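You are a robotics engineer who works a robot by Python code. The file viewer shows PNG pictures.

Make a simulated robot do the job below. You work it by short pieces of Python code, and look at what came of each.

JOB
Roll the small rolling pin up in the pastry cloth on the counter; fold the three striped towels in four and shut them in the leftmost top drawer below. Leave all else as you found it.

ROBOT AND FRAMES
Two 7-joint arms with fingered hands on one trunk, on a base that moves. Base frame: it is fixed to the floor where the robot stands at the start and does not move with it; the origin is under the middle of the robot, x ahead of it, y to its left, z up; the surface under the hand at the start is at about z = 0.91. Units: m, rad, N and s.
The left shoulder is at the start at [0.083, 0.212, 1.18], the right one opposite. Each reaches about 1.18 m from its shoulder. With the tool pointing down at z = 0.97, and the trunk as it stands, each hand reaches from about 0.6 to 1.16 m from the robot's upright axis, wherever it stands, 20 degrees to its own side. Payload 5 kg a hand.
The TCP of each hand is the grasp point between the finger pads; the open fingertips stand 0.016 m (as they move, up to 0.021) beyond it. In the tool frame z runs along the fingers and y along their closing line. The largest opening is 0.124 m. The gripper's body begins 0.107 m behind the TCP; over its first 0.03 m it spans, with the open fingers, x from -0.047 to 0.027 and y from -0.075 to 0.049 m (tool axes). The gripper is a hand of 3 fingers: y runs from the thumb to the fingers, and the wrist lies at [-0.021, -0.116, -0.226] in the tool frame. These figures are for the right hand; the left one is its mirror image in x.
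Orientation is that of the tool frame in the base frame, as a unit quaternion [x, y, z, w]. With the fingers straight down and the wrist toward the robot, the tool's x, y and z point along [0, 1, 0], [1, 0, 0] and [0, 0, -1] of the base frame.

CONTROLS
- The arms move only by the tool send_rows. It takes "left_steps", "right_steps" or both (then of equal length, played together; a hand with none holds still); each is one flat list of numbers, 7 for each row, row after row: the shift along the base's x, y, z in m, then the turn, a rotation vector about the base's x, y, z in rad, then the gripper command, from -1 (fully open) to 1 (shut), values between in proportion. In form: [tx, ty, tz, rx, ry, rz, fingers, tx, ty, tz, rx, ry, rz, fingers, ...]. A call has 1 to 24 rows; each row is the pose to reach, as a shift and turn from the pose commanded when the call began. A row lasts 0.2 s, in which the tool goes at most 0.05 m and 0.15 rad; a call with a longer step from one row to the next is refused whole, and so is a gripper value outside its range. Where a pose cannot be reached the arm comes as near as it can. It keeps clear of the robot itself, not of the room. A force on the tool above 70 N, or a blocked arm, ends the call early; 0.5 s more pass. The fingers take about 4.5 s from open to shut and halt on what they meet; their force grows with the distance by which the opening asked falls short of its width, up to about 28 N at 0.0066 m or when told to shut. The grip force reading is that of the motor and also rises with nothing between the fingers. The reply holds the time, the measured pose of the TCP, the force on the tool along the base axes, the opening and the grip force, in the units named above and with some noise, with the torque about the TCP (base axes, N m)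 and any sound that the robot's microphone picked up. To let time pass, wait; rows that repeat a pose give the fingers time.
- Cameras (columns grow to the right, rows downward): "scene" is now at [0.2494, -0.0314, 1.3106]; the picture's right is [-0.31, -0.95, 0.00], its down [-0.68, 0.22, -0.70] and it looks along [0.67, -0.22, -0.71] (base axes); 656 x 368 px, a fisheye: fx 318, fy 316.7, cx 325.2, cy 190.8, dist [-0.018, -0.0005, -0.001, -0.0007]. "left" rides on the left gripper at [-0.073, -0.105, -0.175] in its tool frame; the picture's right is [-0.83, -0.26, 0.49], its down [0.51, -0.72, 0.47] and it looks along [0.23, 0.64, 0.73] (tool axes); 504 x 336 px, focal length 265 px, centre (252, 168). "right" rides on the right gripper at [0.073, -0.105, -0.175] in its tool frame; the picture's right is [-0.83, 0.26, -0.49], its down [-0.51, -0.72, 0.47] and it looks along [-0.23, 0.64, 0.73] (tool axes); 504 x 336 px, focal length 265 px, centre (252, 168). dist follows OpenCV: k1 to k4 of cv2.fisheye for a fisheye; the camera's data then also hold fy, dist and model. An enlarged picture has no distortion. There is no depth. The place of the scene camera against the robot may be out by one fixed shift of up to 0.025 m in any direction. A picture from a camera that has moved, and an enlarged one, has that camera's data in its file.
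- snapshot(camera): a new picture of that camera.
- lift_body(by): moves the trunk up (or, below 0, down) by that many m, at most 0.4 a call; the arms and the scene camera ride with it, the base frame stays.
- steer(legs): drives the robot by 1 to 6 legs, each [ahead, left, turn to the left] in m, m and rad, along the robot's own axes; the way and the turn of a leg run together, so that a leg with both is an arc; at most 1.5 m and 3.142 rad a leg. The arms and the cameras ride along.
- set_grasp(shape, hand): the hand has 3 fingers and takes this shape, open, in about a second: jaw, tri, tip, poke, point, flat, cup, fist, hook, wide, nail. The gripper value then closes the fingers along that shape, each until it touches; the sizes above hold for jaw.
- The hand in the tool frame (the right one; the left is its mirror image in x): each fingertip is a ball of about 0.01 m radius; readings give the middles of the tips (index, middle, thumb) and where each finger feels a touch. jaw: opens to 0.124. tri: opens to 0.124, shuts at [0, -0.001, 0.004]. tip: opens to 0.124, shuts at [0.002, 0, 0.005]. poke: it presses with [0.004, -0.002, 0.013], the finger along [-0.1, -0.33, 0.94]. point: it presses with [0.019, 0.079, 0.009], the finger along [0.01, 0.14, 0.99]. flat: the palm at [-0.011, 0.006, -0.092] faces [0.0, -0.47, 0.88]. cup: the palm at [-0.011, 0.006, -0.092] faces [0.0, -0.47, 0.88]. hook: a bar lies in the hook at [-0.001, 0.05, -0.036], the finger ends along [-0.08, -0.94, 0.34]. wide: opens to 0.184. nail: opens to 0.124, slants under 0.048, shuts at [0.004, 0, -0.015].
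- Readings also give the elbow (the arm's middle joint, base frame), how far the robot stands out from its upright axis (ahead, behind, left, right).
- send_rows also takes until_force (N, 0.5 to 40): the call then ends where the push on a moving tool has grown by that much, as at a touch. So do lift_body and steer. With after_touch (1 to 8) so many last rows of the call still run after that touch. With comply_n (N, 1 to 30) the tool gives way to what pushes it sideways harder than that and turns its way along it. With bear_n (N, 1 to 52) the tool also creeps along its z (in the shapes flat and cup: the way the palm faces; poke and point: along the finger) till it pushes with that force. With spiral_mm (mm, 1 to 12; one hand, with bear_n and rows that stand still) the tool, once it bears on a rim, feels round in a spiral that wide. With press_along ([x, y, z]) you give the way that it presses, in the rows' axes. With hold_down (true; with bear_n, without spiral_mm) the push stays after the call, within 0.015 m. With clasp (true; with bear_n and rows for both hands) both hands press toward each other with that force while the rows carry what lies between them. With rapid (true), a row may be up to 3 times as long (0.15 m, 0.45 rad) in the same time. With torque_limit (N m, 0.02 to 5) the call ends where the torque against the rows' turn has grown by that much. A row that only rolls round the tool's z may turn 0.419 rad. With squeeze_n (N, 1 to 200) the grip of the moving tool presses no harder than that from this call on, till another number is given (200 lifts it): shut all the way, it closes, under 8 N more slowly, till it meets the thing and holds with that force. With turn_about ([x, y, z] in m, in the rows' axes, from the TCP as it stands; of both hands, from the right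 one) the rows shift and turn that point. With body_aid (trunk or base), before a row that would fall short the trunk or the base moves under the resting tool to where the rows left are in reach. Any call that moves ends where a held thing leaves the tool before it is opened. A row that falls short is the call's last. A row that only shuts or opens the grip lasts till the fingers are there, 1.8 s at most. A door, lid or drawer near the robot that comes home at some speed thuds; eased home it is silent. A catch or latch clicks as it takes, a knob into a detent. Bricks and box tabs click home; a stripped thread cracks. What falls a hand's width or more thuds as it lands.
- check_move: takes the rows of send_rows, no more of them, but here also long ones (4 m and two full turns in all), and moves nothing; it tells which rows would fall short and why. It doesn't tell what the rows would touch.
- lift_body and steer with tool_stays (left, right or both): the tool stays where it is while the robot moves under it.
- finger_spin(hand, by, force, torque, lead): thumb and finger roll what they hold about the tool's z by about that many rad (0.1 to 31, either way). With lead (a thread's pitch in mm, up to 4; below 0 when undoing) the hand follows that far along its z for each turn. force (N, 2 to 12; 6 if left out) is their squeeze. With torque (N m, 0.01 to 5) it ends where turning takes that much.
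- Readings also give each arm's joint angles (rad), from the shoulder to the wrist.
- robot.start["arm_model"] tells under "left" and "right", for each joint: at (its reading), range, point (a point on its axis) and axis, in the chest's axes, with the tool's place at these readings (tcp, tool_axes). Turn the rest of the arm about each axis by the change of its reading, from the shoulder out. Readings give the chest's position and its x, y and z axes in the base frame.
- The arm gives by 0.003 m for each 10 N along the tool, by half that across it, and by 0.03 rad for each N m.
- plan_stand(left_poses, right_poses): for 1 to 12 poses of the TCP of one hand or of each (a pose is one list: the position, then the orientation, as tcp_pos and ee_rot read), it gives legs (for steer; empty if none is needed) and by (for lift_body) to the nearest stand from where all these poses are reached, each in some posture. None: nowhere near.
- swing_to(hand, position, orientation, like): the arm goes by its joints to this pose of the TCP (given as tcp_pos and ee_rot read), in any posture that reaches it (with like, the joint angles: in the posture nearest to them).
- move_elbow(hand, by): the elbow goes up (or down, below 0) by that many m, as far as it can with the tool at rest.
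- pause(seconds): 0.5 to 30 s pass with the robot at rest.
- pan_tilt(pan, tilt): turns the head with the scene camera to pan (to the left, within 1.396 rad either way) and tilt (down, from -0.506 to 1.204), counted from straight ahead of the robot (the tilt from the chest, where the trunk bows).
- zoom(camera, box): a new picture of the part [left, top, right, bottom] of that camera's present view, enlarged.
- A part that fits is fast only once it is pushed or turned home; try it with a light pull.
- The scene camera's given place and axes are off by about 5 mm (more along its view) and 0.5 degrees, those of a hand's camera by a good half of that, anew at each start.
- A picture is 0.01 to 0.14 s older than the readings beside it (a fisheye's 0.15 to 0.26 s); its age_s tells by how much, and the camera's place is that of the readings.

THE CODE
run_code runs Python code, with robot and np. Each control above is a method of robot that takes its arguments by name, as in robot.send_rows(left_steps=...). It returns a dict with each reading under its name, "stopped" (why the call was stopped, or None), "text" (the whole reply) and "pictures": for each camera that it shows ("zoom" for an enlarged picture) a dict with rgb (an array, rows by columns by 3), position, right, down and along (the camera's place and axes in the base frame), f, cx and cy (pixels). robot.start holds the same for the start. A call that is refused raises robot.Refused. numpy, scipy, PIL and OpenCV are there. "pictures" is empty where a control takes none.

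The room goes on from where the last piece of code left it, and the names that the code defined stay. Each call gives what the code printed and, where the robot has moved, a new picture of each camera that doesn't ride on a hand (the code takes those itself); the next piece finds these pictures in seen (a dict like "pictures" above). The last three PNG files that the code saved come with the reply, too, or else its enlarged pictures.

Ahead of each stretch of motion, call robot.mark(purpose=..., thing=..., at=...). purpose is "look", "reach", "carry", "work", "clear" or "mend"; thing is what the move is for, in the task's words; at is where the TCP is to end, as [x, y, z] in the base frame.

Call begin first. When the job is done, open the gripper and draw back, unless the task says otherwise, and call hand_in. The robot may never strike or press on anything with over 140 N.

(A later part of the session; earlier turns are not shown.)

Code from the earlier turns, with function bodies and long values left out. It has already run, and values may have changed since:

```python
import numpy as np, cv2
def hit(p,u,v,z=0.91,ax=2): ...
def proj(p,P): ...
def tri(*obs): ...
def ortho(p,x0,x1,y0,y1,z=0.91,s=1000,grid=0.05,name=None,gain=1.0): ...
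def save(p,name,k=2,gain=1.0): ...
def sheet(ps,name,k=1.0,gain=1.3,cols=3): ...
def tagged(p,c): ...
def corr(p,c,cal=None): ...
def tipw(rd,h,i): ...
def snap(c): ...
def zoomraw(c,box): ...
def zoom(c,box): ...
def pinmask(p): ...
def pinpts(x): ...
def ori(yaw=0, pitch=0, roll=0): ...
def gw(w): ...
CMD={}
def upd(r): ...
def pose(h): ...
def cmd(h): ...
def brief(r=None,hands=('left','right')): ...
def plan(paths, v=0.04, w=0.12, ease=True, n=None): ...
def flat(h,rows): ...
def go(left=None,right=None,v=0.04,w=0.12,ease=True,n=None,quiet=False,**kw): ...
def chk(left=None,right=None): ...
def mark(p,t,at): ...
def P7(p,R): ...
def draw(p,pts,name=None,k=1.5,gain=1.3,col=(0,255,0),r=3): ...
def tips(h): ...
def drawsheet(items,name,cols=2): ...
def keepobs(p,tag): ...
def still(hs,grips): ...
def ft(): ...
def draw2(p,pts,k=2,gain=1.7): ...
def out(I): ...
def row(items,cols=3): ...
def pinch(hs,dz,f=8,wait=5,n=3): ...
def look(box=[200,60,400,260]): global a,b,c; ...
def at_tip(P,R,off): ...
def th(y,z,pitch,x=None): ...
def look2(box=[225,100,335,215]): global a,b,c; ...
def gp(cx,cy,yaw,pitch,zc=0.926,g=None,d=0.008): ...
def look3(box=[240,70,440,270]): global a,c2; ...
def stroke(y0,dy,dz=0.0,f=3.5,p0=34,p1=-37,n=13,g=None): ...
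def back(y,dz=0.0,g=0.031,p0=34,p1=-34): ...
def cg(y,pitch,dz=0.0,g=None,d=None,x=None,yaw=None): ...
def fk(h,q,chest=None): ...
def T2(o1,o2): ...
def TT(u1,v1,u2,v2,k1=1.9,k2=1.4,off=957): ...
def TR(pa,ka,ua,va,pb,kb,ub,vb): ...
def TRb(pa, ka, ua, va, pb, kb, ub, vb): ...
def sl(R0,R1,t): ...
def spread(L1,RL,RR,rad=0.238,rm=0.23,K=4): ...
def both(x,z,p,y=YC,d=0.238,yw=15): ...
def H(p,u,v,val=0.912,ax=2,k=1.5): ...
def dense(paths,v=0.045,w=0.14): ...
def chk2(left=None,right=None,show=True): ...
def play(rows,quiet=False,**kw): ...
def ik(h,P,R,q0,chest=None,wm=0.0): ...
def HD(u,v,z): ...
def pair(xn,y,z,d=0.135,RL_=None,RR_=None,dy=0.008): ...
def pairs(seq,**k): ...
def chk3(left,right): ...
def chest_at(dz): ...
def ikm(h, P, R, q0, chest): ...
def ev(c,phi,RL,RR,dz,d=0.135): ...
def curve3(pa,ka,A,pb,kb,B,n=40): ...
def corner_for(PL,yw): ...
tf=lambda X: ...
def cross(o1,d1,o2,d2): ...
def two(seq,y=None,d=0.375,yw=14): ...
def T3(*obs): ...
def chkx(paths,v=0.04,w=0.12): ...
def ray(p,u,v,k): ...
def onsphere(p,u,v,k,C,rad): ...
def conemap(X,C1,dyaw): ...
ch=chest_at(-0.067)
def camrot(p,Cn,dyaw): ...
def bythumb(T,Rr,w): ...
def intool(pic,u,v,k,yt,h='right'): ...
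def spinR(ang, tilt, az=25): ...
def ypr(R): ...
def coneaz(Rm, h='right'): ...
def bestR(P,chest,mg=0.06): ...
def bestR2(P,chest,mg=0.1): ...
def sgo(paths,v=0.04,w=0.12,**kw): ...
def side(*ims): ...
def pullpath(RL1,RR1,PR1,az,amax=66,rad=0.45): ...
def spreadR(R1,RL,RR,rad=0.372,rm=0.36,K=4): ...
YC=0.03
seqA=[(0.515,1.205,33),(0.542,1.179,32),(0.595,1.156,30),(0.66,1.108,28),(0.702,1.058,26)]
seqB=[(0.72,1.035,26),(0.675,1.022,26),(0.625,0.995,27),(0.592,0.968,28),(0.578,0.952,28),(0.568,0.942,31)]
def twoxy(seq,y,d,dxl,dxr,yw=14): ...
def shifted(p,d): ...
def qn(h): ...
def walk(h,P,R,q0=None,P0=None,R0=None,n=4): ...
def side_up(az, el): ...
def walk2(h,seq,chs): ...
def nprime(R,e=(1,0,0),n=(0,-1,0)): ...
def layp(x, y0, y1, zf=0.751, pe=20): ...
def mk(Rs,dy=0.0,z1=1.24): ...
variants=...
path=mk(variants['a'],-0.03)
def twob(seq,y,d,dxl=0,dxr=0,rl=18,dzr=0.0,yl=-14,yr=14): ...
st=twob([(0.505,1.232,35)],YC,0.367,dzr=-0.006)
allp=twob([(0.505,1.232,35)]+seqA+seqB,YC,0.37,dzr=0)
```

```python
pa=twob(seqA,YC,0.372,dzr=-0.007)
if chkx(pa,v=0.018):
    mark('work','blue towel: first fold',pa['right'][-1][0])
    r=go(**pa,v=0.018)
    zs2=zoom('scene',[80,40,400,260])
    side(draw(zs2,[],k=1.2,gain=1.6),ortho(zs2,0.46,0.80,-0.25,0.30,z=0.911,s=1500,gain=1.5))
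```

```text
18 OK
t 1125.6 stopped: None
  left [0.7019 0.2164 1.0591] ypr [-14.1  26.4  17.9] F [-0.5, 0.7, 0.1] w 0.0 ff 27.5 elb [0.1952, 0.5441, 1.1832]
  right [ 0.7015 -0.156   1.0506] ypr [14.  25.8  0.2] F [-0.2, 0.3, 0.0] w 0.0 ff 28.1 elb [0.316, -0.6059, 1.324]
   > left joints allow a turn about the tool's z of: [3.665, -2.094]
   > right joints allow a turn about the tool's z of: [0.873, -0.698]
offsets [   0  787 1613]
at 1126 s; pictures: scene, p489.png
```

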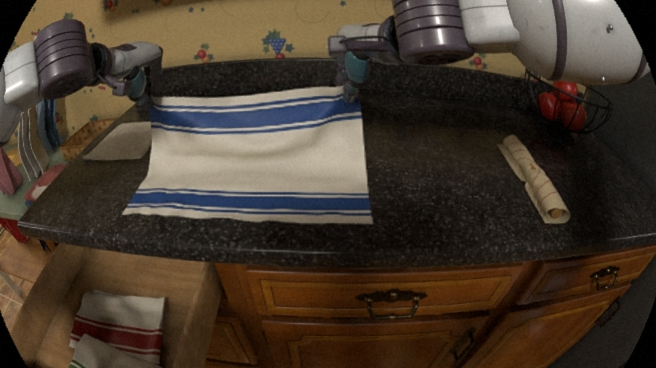

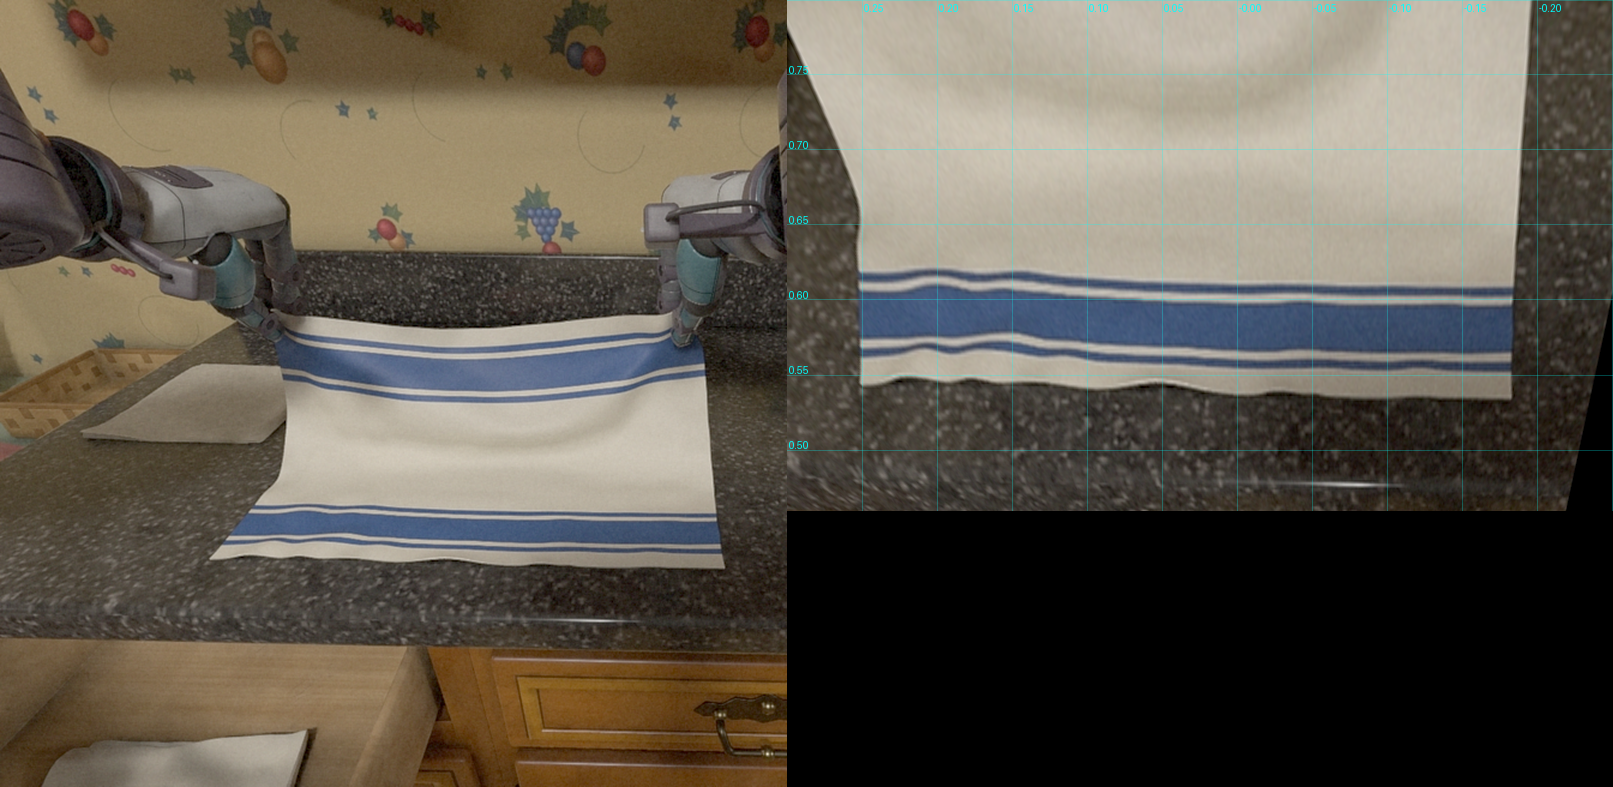

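```python
pb=twob(seqB,0.028,0.378,dxl=-0.009,dxr=0.002,yl=-11,yr=17)
pb['right']=[(np.array(p)+[0,0,dz_],R,g) for (p,R,g),dz_ in zip(pb['right'],(-0.007,-0.007,-0.005,-0.002,0,0))]
pb['left']=[(np.array(p)+[0,0,dz_],R,g) for (p,R,g),dz_ in zip(pb['left'],(0,0,0,0,0.001,0.002))]
if chkx(pb,v=0.018):
    mark('work','blue towel: first fold',pb['right'][-1][0])
    r=go(**pb,v=0.018)
    zs2=zoom('scene',[80,110,400,260])
    side(draw(zs2,[],k=1.3,gain=1.6),ortho(zs2,0.46,0.80,-0.25,0.30,z=0.913,s=1700,gain=1.5))
    side(draw(zoom('left',[190,160,400,300]),[],k=1.8,gain=1.2),draw(zoom('right',[104,160,314,300]),[],k=1.8,gain=1.4))
```

```text
14 [('left', '14 ', 'joint 4 at its end (1 is at the shoulder); short by 0.003 m and 0.017 rad')]
at 1126 s; pictures: scene
```

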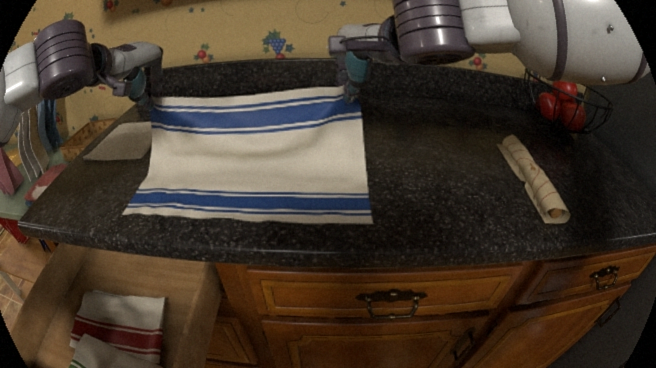

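```python
pb['left']=[(p,ori(yw,pt,rl),g) for (p,R,g),(yw,pt,rl) in zip(pb['left'],[(-12,26,18),(-12,26,17),(-13,27,15),(-14,28,12),(-15,28,10),(-15,30,9)])]
if chkx(pb,v=0.018):
    mark('work','blue towel: first fold',pb['right'][-1][0])
    r=go(**pb,v=0.018)
    zs2=zoom('scene',[80,110,400,260])
    side(draw(zs2,[],k=1.3,gain=1.6),ortho(zs2,0.46,0.80,-0.25,0.30,z=0.913,s=1700,gain=1.5))
    side(draw(zoom('left',[190,160,400,300]),[],k=1.8,gain=1.2),draw(zoom('right',[104,160,314,300]),[],k=1.8,gain=1.4))
```

```text
14 OK
t 1129.6 stopped: None
  left [0.5588 0.2167 0.9451] ypr [-15.1  29.9   9. ] F [-0.3, 0.6, 0.2] w 0.0 ff 27.8 elb [0.053, 0.588, 1.1088]
  right [ 0.5692 -0.1617  0.9418] ypr [17.1 30.7 -0.3] F [-0.3, 0.5, 0.1] w 0.0 ff 27.9 elb [0.317, -0.652, 1.2409]
   > left joints allow a turn about the tool's z of: [4.189, -0.349]
   > right joints allow a turn about the tool's z of: [1.222, -3.491]
offsets [   0  852 1788]
offsets [   0  907 1814]
at 1130 s; pictures: scene, p490.png, p491.png
```

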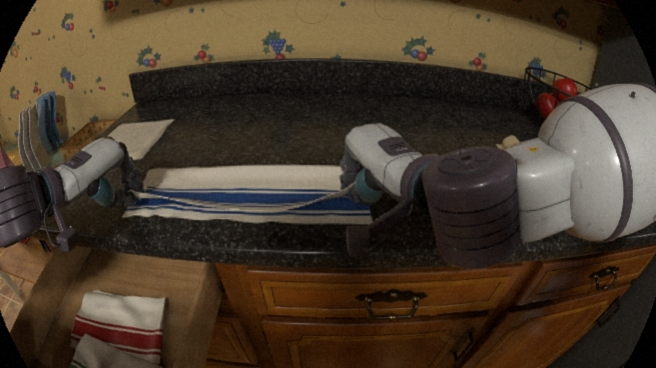

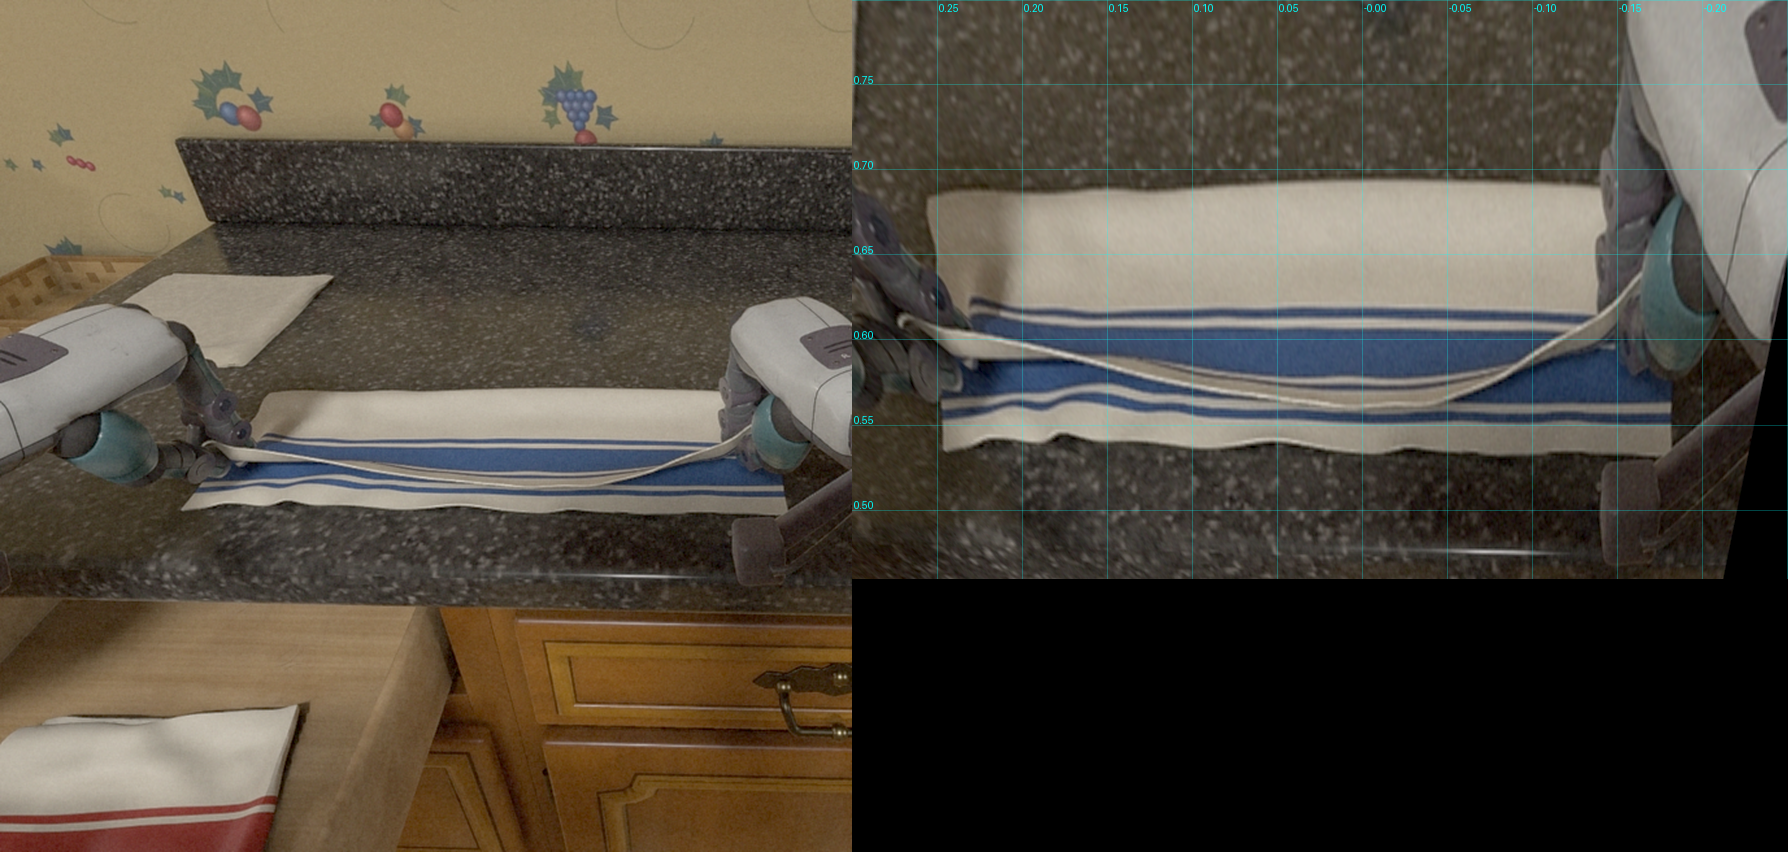

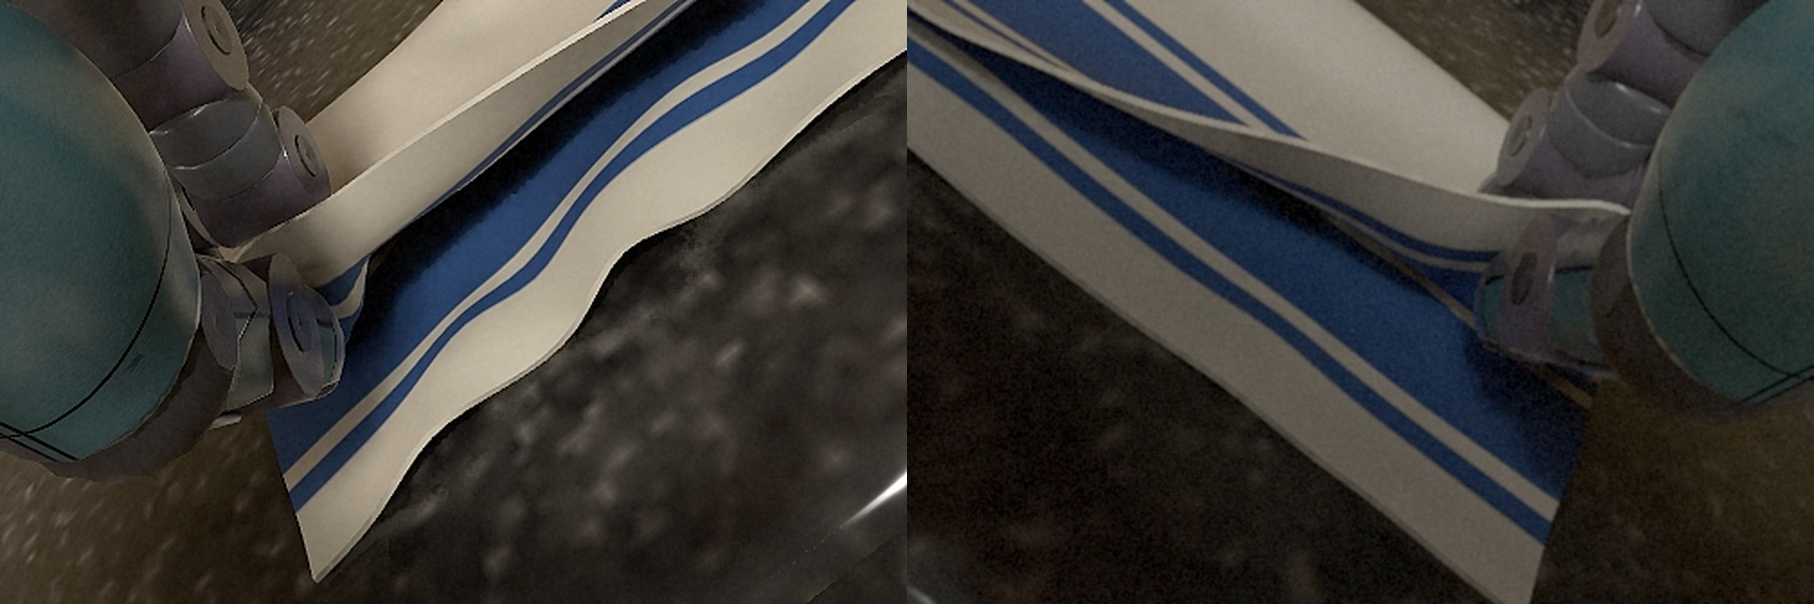

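```python
pL,RL=cmd('left'); pR,RR=cmd('right'); up=np.array([0,0,0.004]); dy=np.array([0,0.003,0])
path=dict(left=[((0.538,0.245,0.963),ori(-18,28,3),None),((0.57,0.24,1.03),ori(-38,20,4),gw(0.05))],
          right=[((0.548,-0.218,0.96),ori(22,26),None),((0.58,-0.33,1.07),ori(25,20),gw(0.04))])
if chkx(path,v=0.025):
    mark('clear','blue towel',(0.57,0.24,1.03))
    r=play(dict(left=[(pL+dy,RL,1.0),(pL+dy+up/2,RL,gw(0.026)),(pL+dy+up,RL,gw(0.026)),(pL+dy+up,RL,gw(0.026))],right=[(pR-dy,RR,1.0),(pR-dy+up/2,RR,gw(0.026)),(pR-dy+up,RR,gw(0.026)),(pR-dy+up,RR,gw(0.026))]),quiet=True)
    r=go(**path,v=0.022)
    zs2=zoom('scene',[80,110,400,260])
    side(draw(zs2,[],k=1.3,gain=1.6),ortho(zs2,0.46,0.80,-0.25,0.30,z=0.914,s=1700,gain=1.5))
```

```text
11 OK
t 1133.8 stopped: None
  left [0.5702 0.2401 1.0312] ypr [-38.   20.1   3.7] F [-0.3, 0.8, 0.5] w 0.0485 ff 0.0 elb [0.0559, 0.587, 1.122]
  right [ 0.5795 -0.3304  1.0698] ypr [24.8 19.8  0.2] F [-0.1, 0.5, -0.1] w 0.0378 ff 0.0 elb [0.1199, -0.7542, 1.255]
   > left joints allow a turn about the tool's z of: [3.142, -2.618]
   > right joints allow a turn about the tool's z of: [2.443, -3.665]
offsets [   0  852 1788]
at 1134 s; pictures: scene, p492.png
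```

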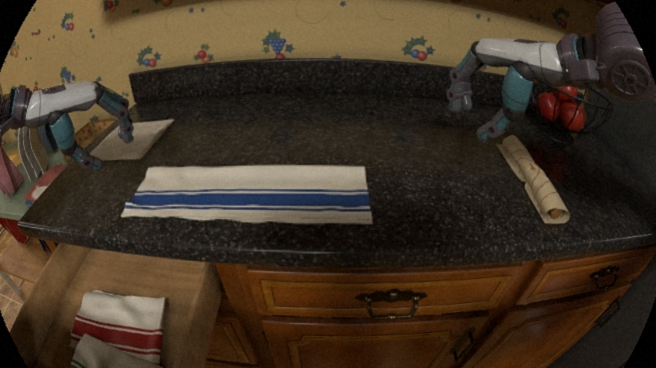

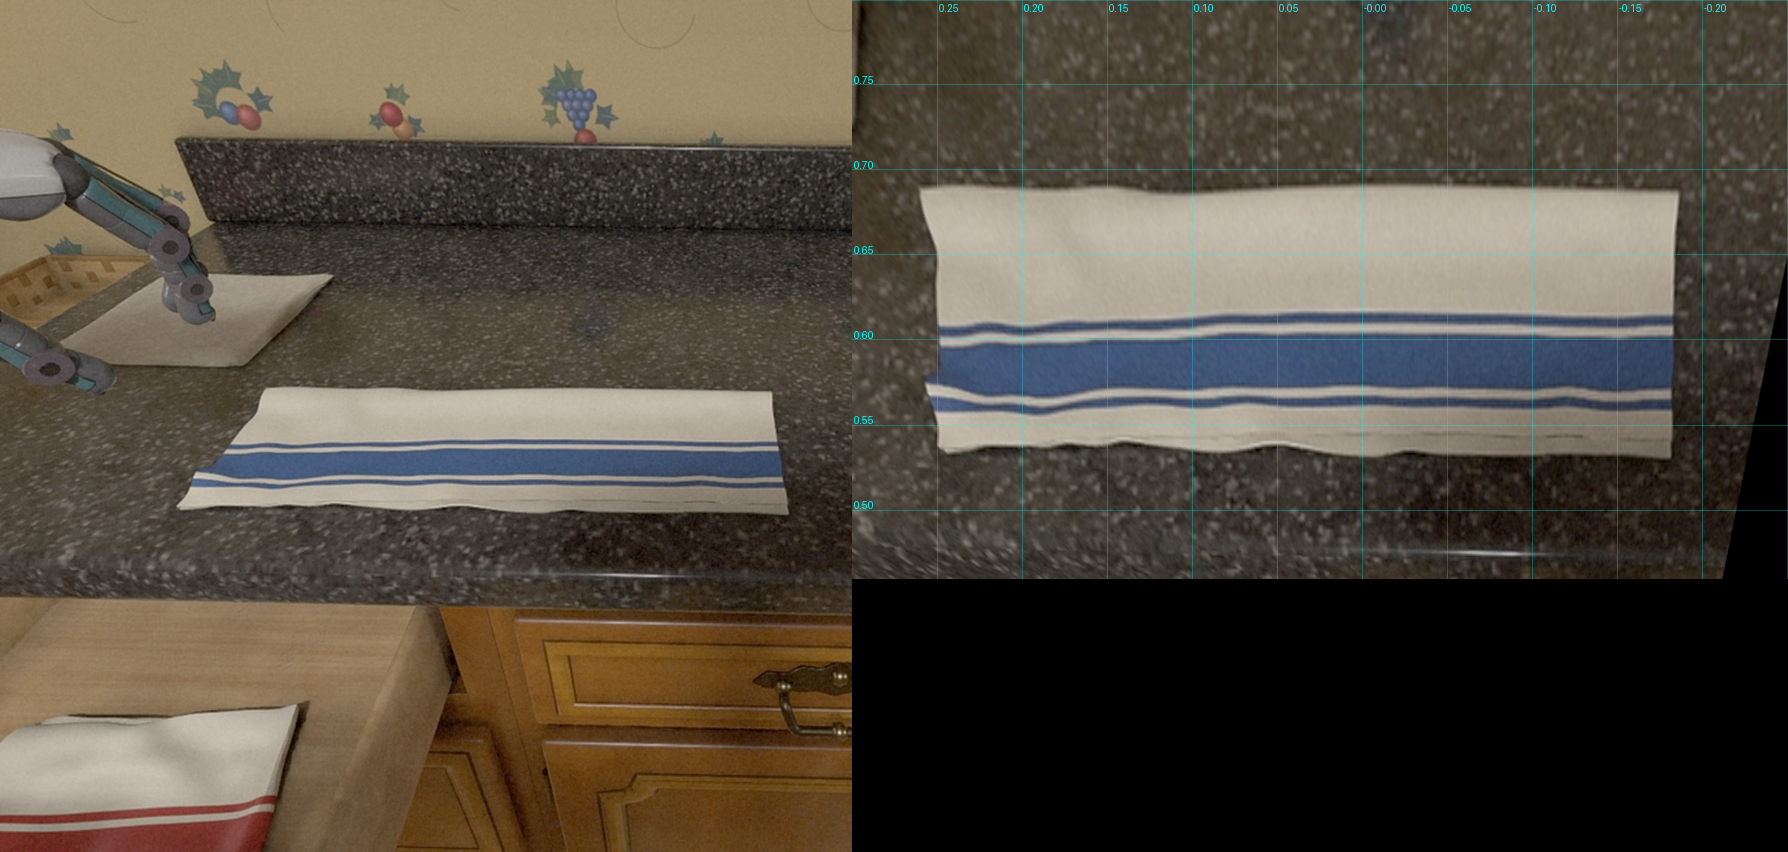

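```python
RP=ori(-89,0.5,7); C=np.array([0.603,0.035,0.942])
path=dict(left=[((0.595,0.10,1.0),ori(-72,6,6),gw(0.062)),(C+[0,0,0.015],RP,None),(C,RP,None)])
if chkx(path,v=0.03):
    mark('reach','blue towel: middle of the strip',C)
    r=go(**path,v=0.03)
    mark('work','blue towel: second fold',(0.603,0.035,1.17))
    r=pinch(['left'],0.008); CMD.clear()
    za=zoom('scene',[130,110,370,240])
    if r['left_finger_force']>15:
        p,R=cmd('left'); r=go(left=[(p+[0,0,0.055],R,None)],v=0.012); CMD.clear()
    zs2=zoom('scene',[130,100,370,230]); side(draw(za,[],k=1.4,gain=1.6),draw(zs2,[],k=1.4,gain=1.6))
```

```text
10 OK
t 1136.3 stopped: None
  left [0.6026 0.0346 0.9426] ypr [-89.2   0.6   6.8] F [-0.4, 0.7, 0.4] w 0.0606 ff 0.1 elb [0.3, 0.4833, 1.1687]
   > left joints allow a turn about the tool's z of: [1.745, -2.967]
t 1141.2 stopped: None
  left [0.6037 0.0337 0.9314] ypr [-89.1   0.7   7.1] F [1.6, -0.5, 8.3] w 0.0 ff 28.1 elb [0.3009, 0.483, 1.1649]
   > left joints allow a turn about the tool's z of: [1.745, -2.967]
t 1142.7 stopped: None
  left [0.6032 0.0341 0.9826] ypr [-89.1   0.7   6.9] F [-0.4, 0.6, -0.4] w 0.0 ff 27.7 elb [0.2979, 0.4801, 1.187]
   > left joints allow a turn about the tool's z of: [1.745, -2.967]
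offsets [   0  918 1836]
at 1143 s; pictures: scene, p493.png
```

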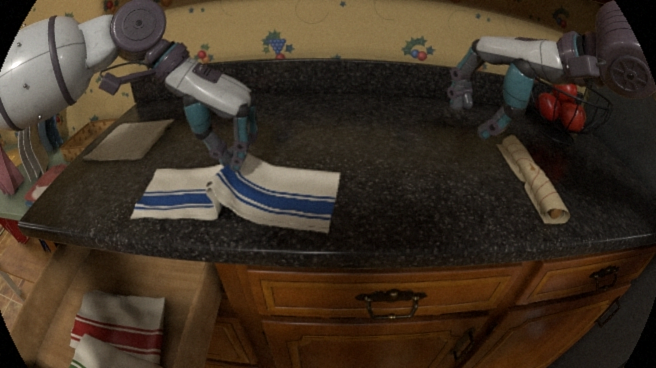

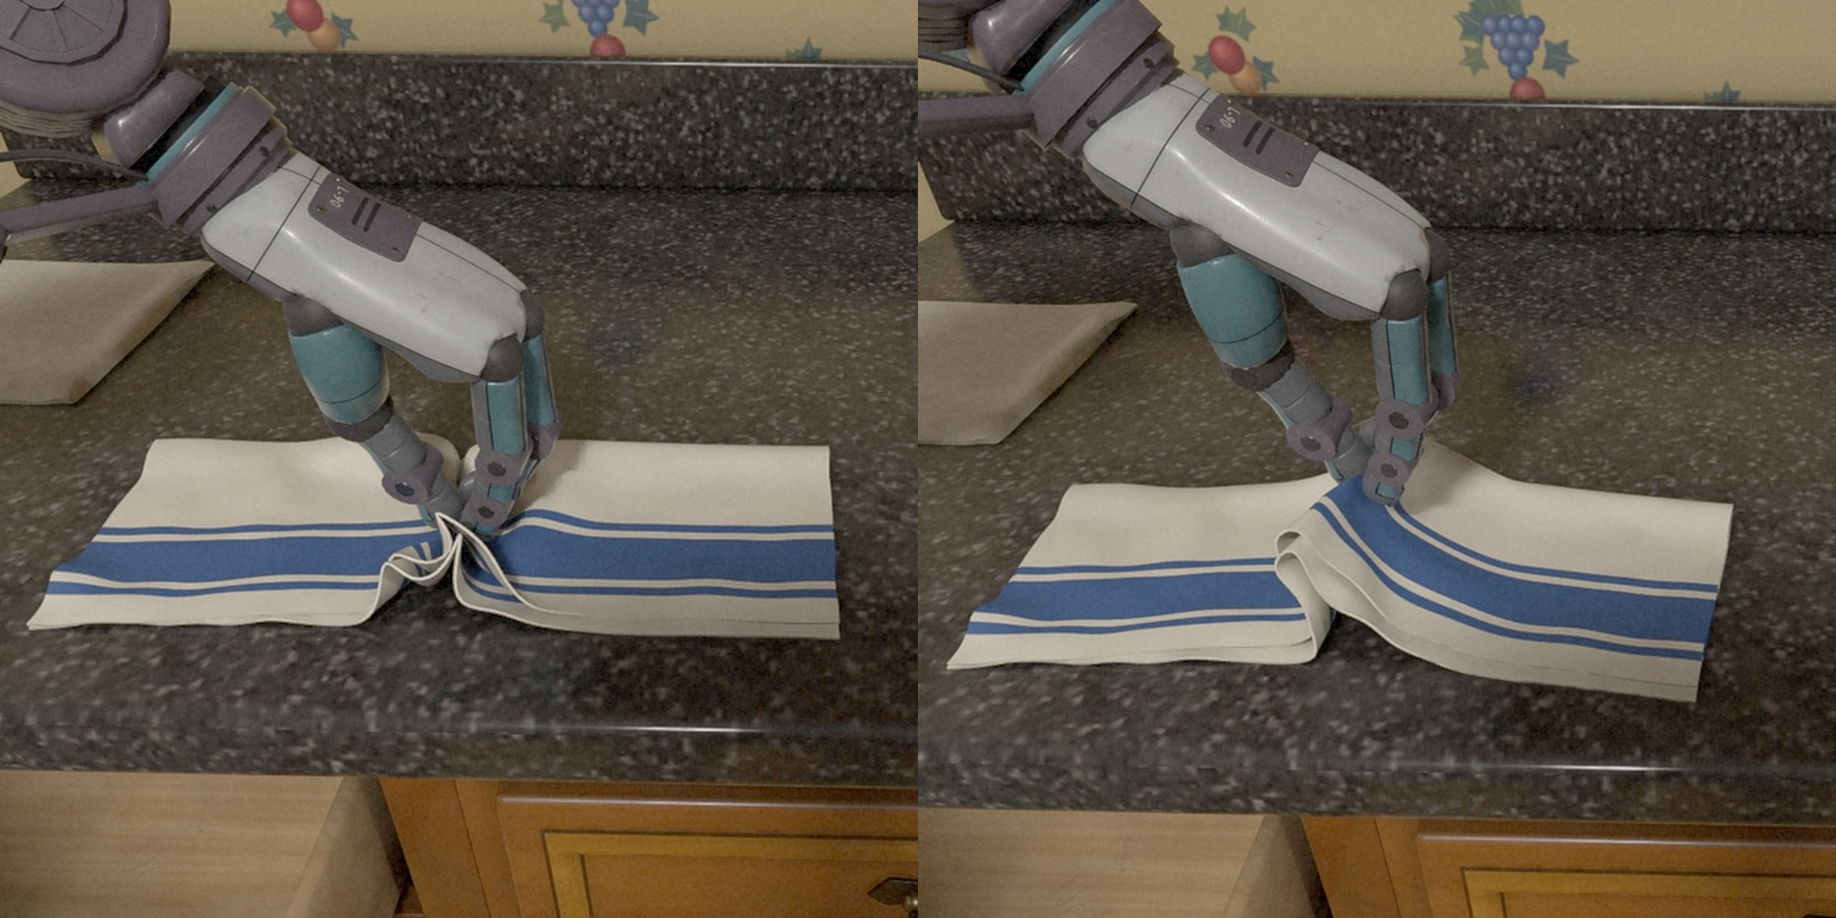

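```python
p,R=cmd('left')
r=go(left=[((p[0],p[1],1.175),R,None)],v=0.016)
upd(robot.pause(seconds=1.5))
zs2=zoom('scene',[130,20,330,220]); side(draw(zs2,[],k=1.4,gain=1.6),draw(snap('left'),[],k=1.1,gain=1.2),draw(snap('right'),[],k=1.0,gain=1.2))
```

```text
t 1146.1 stopped: None
  left [0.6033 0.0346 1.1745] ypr [-89.2   0.7   6.9] F [-0.6, 0.4, -0.4] w 0.0 ff 27.4 elb [0.3009, 0.4528, 1.2609]
   > left joints allow a turn about the tool's z of: [1.222, -2.618]
offsets [   0  918 1472 1976]
at 1148 s; pictures: scene, p494.png
```

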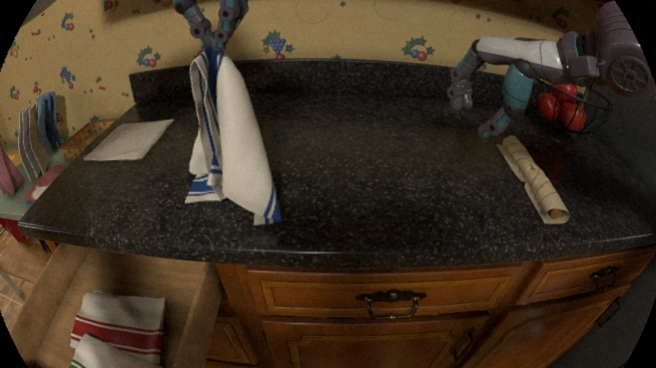

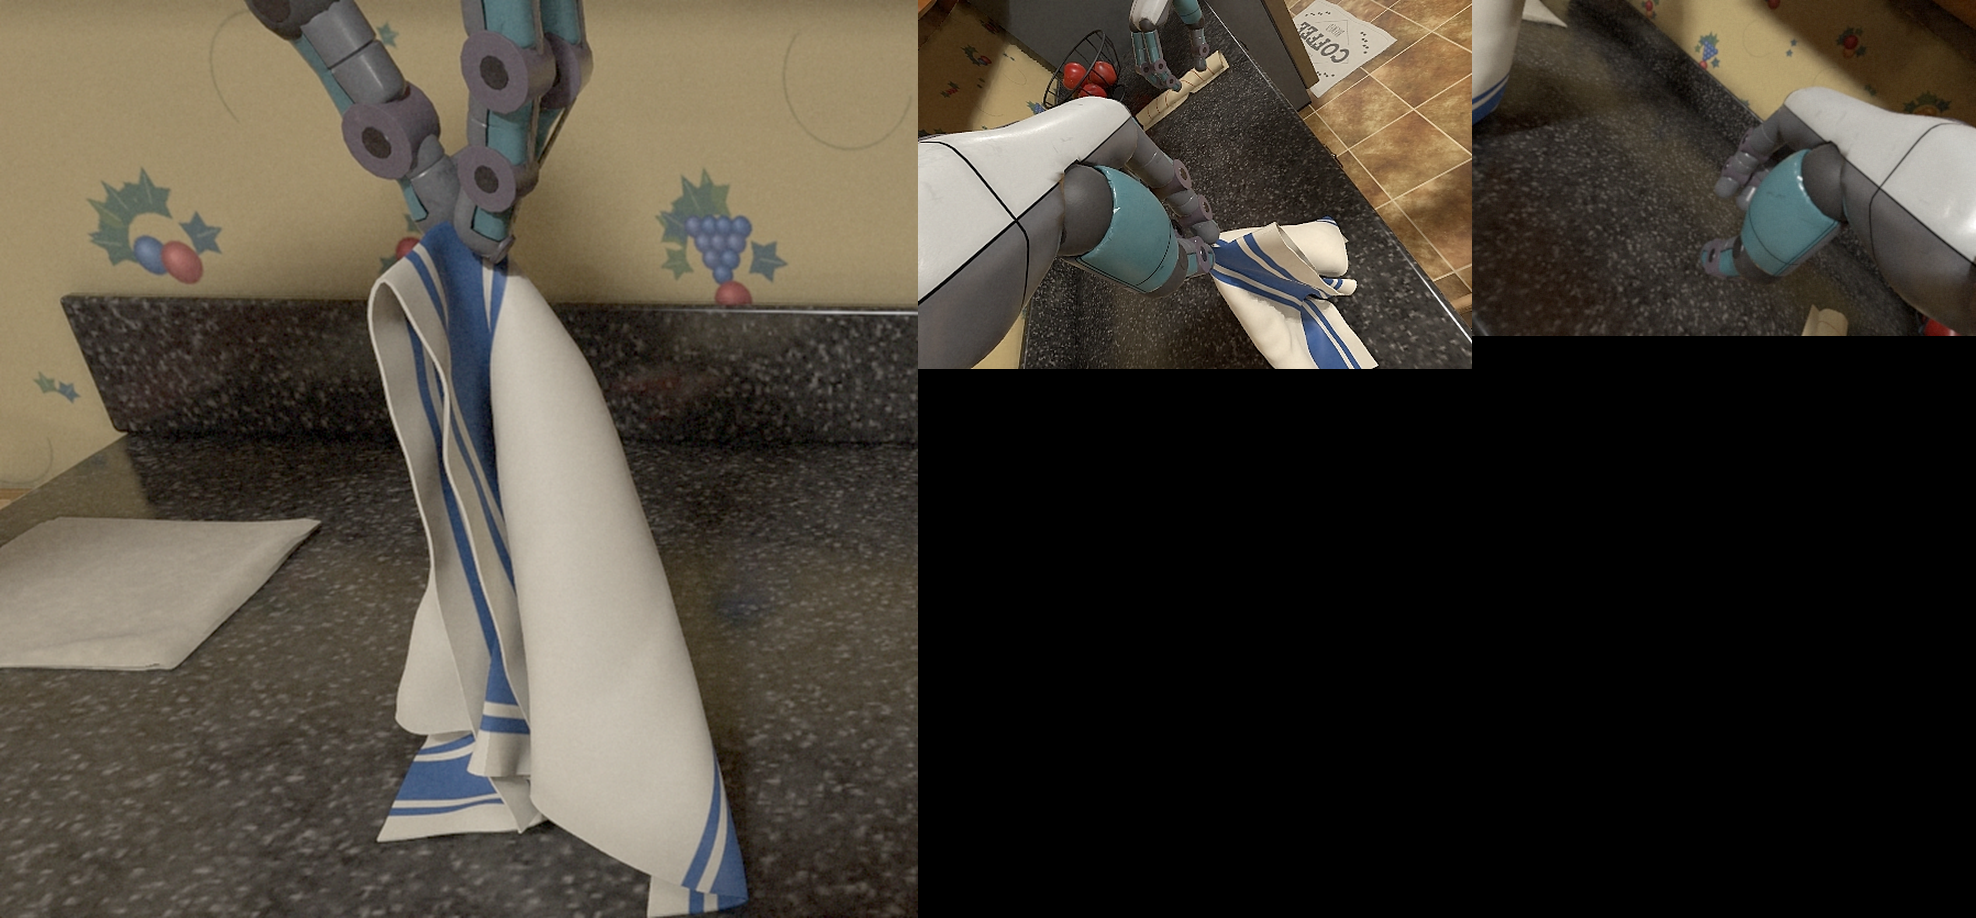

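```python
path=dict(left=[((0.60,0.02,1.27),ori(-85,5,6),None),((0.585,-0.03,1.385),ori(-80,14,6),None)],
          right=[((0.585,-0.27,1.11),ori(14,10,42),gw(0.03)),((0.585,-0.20,1.14),ori(2,-2,85),gw(0.026))])
if chkx(path,v=0.022):
    mark('mend','blue towel: lift it to refold',(0.585,-0.03,1.385))
    r=sgo(path,v=0.022)
    upd(robot.pan_tilt(pan=0,tilt=0.4)); upd(robot.pause(seconds=3))
    zs2=zoom('scene',[170,0,400,240])
    side(draw(zs2,[],k=1.3,gain=1.6),draw(zoom('right',[0,110,300,336]),[],k=2.1,gain=1.6))
```

```text
15 OK
t 1151.6 stopped: None
  left [ 0.5856 -0.0299  1.3848] ypr [-80.   13.9   6.1] F [-0.4, 0.8, -0.8] w 0.0 ff 28.0 elb [0.299, 0.4081, 1.34]
  right [ 0.5848 -0.2002  1.14  ] ypr [ 2.1 -2.1 84.8] F [0.0, 0.8, 0.3] w 0.0266 ff 0.0 elb [0.1779, -0.7571, 1.164]
   > left joints allow a turn about the tool's z of: [0.698, -1.92]
   > right joints allow a turn about the tool's z of: [2.618, 0.0]
offsets [   0  852 1910]
at 1156 s; pictures: scene, p495.png
```

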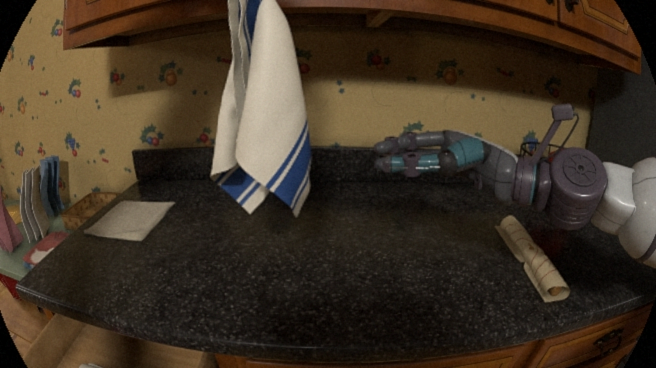

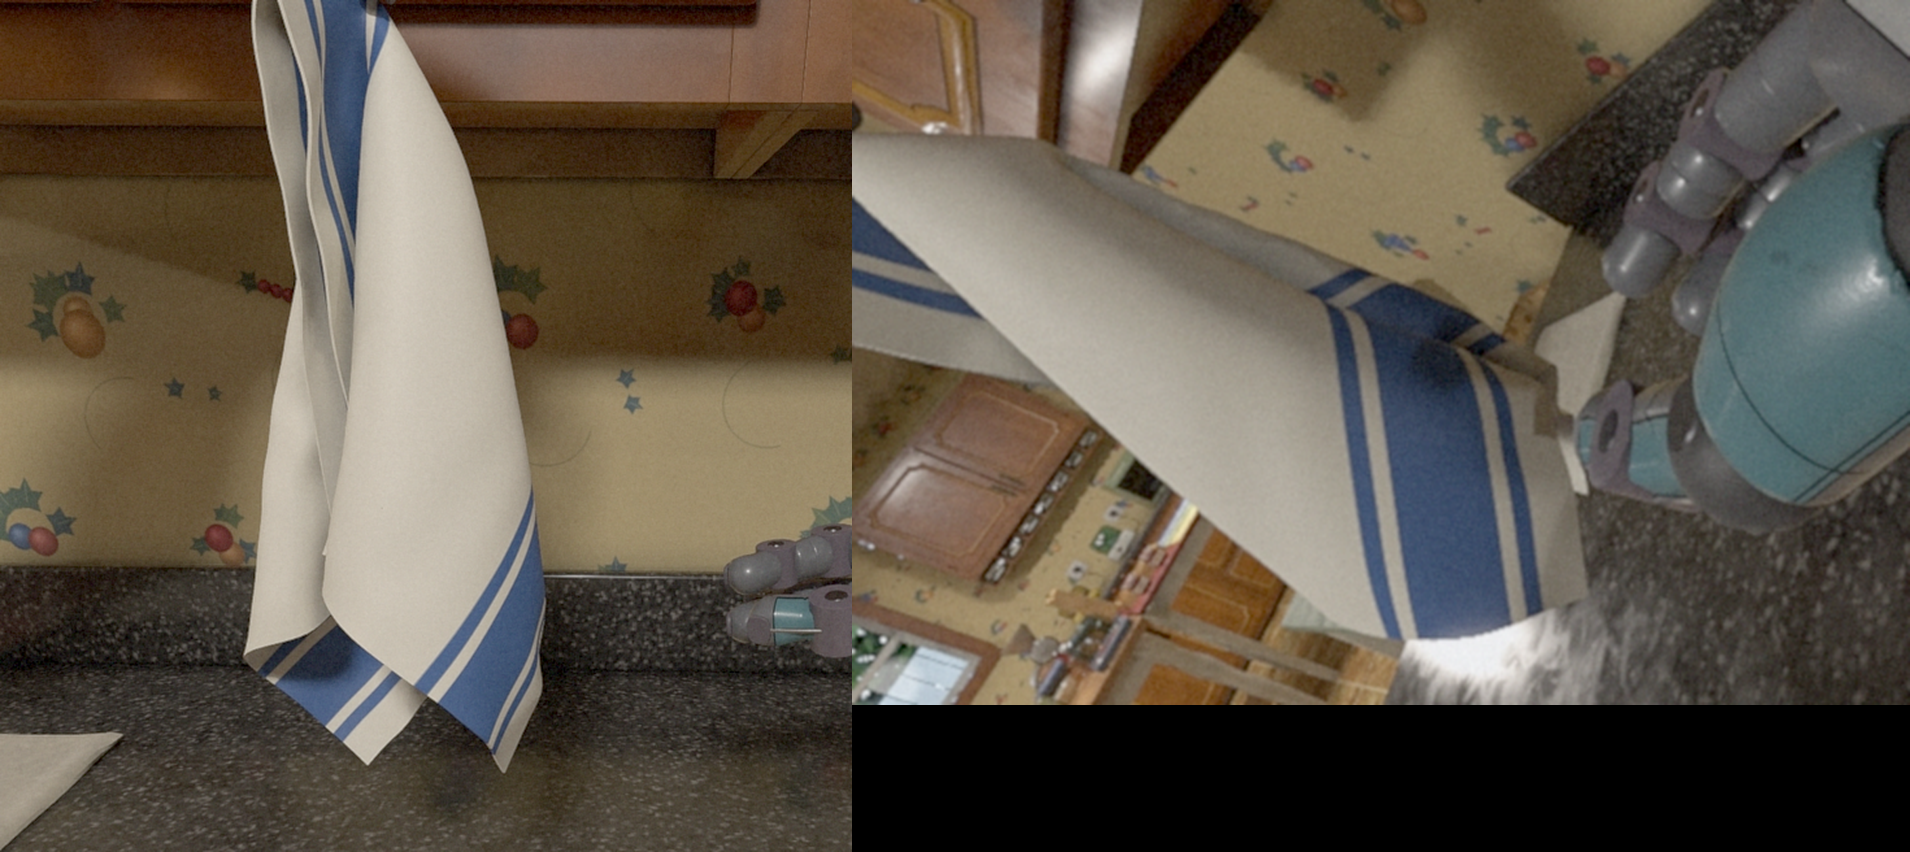

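```python
za=shifted(zoom('scene',[250,140,330,225]),(0,-0.0085,-0.007)); zr2=zoom('right',[130,205,260,325])
side(draw(za,[],k=1.3,gain=1.6),draw(zr2,[],k=2.1,gain=1.7))
```

```text
offsets [   0  852 1910]
at 1159 s; pictures: p496.png
```

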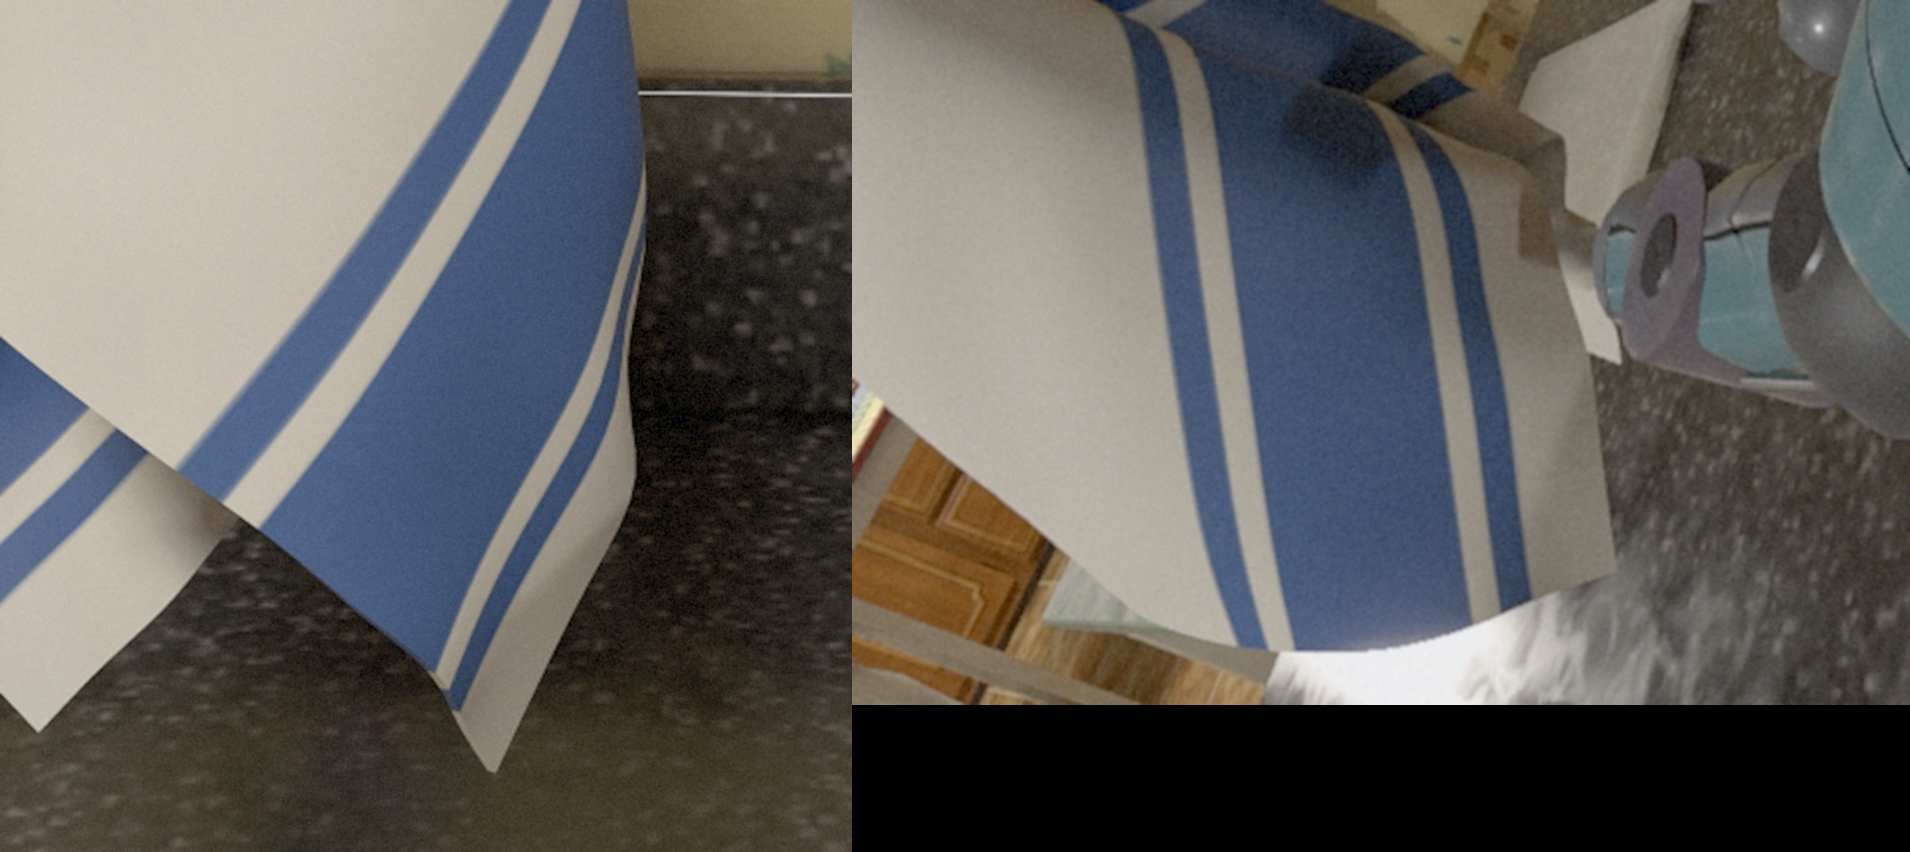

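```python
o=852
K=TR(za,1.3,493,772,zr2,2.1,1615-o,570); print(K)
h=[TR(za,1.3,457,712,zr2,2.1,1532-o,598),TR(za,1.3,433,675,zr2,2.1,1473-o,625),TR(za,1.3,260,529,zr2,2.1,1294-o,651)]; print(h)
e=curve3(za,1.3,[(550,660),(600,565),(635,480),(628,370)],zr2,2.1,[(1615-o,570),(1600-o,450),(1585-o,350),(1558-o,265),(1548-o,190),(1520-o,160)])
hd=h[1][0]-K[0]; hd/=np.linalg.norm(hd); ed=e[0][0]-K[0]; ed/=np.linalg.norm(ed); print(hd,ed,hd@ed,np.degrees(np.arctan2(hd[1],hd[0])),np.degrees(np.arcsin(hd[2])))
for P in [(0.58,-0.04,1.50),(0.54,-0.06,1.50)]:
  for pt,rl in [(14,6),(18,20),(25,20)]:
    print(' L',P,pt,rl,walk2('left',[(P,ori(yw,pt,rl)) for yw in (-80,-95,-110,-125)],ch))
for P in [(0.56,-0.11,1.215),(0.52,-0.12,1.215)]:
  for pt,rl in [(0,90),(-15,100),(-15,108)]:
    print(' R',P,pt,rl,walk2('right',[(P,ori(yw,pt,rl)) for yw in (10,25,40,55)],ch))
```

```text
(array([ 0.5476, -0.0808,  1.075 ]), array([0.0008, 0.0008]))
[(array([ 0.5382, -0.0774,  1.0885]), array([0.0008, 0.0008])), (array([ 0.5306, -0.0755,  1.0974]), array([0.0008, 0.0008])), (array([ 0.5184, -0.0579,  1.1219]), array([0.0009, 0.0009]))]
(550, 660) [ 0.5608 -0.0871  1.0857] [0.0003 0.0003]
(600, 565) [ 0.5692 -0.0936  1.0951] [0.0001 0.0001]
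(635, 480) [ 0.5777 -0.098   1.1036] [0.0001 0.0001]
(628, 370) [ 0.5921 -0.0966  1.1142] [0.0002 0.0002]
[-0.5941  0.1852  0.7828] [ 0.7284 -0.3476  0.5904] -0.034922190353271154 162.6843644899962 51.516834818702996
 L (0.58, -0.04, 1.5) 14 6 [(0.0, 0.03, 2), (0.01, 0.0, 2), (0.035, 0.0, 2), (0.063, 0.0, 2)]
 L (0.58, -0.04, 1.5) 18 20 [(0.0, 0.13, 2), (0.0, 0.09, 2), (0.0, 0.01, 2), (0.019, 0.0, 2)]
 L (0.58, -0.04, 1.5) 25 20 [(0.0, 0.19, 2), (0.0, 0.14, 2), (0.0, 0.04, 2), (0.011, 0.0, 2)]
 L (0.54, -0.06, 1.5) 14 6 [(0.0, 0.06, 2), (0.0, 0.0, 2), (0.022, 0.0, 2), (0.05, 0.0, 2)]
 L (0.54, -0.06, 1.5) 18 20 [(0.0, 0.14, 2), (0.0, 0.11, 2), (0.0, 0.04, 2), (0.006, 0.0, 2)]
 L (0.54, -0.06, 1.5) 25 20 [(0.0, 0.2, 2), (0.0, 0.16, 2), (0.0, 0.07, 2), (0.0, 0.0, 2)]
 R (0.56, -0.11, 1.215) 0 90 [(0.0, 0.32, 4), (0.0, 0.11, 1), (0.0, 0.03, 1), (0.0, 0.02, 1)]
 R (0.56, -0.11, 1.215) -15 100 [(0.0, 0.29, 4), (0.0, 0.14, 1), (0.0, 0.04, 1), (0.0, 0.02, 5)]
 R (0.56, -0.11, 1.215) -15 108 [(0.0, 0.25, 4), (0.0, 0.0, 1), (0.007, 0.0, 1), (0.018, 0.0, 1)]
 R (0.52, -0.12, 1.215) 0 90 [(0.0, 0.23, 4), (0.0, 0.12, 1), (0.0, 0.03, 1), (0.0, 0.0, 1)]
 R (0.52, -0.12, 1.215) -15 100 [(0.0, 0.19, 4), (0.0, 0.15, 1), (0.0, 0.04, 1), (0.0, 0.0, 5)]
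 R (0.52, -0.12, 1.215) -15 108 [(0.0, 0.16, 4), (0.0, 0.32, 4), (0.0, 0.2, 7), (0.0, 0.07, 7)]
at 1159 s; pictures: none, as the robot has not moved
```

```python
RK=ori(26,-15,104); Gp=np.array([0.525,-0.09,1.213]); zt=RK.apply([0,0,1])
pre=Gp-0.065*zt+[0,0,-0.03]
path=dict(left=[((0.58,-0.045,1.45),ori(-92,18,14),None),((0.575,-0.058,1.50),ori(-108,24,22),None)],right=[((0.57,-0.175,1.15),ori(14,-8,94),None),(pre,RK,gw(0.024))])
full=dict(left=path['left']+[path['left'][-1]],right=path['right']+[(Gp,RK,None)])
if chkx(full,v=0.014,w=0.05):
    mark('reach','blue towel corner',Gp)
    r=go(**path,v=0.014,w=0.05)
    upd(robot.pause(seconds=5))
    s=snap('scene'); u,v=proj(s,Gp); za=shifted(zoom('scene',[int(u-55),int(v-55),int(u+65),int(v+65)]),(0,-0.0085,-0.007)); zr2=zoom('right',[110,150,310,310])
    side(draw(za,[pose('right')[0]]+tips('right'),k=1.3,gain=1.6),draw(zr2,[Gp],k=2.1,gain=1.6))
```

```text
20 OK
t 1166.2 stopped: None
  left [ 0.5754 -0.0576  1.4997] ypr [-108.    24.2   22. ] F [-0.2, 0.5, -0.5] w 0.0 ff 27.8 elb [0.335, 0.362, 1.345]
  right [ 0.5486 -0.1494  1.168 ] ypr [ 25.6 -15.3 103.6] F [-0.5, 1.1, 0.0] w 0.0243 ff 0.0 elb [0.2359, -0.732, 1.0729]
   > left joints allow a turn about the tool's z of: [0.175, -2.269]
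   > right joints allow a turn about the tool's z of: [2.094, 0.0]
offsets [   0  852 1910]
at 1172 s; pictures: scene, p497.png
```

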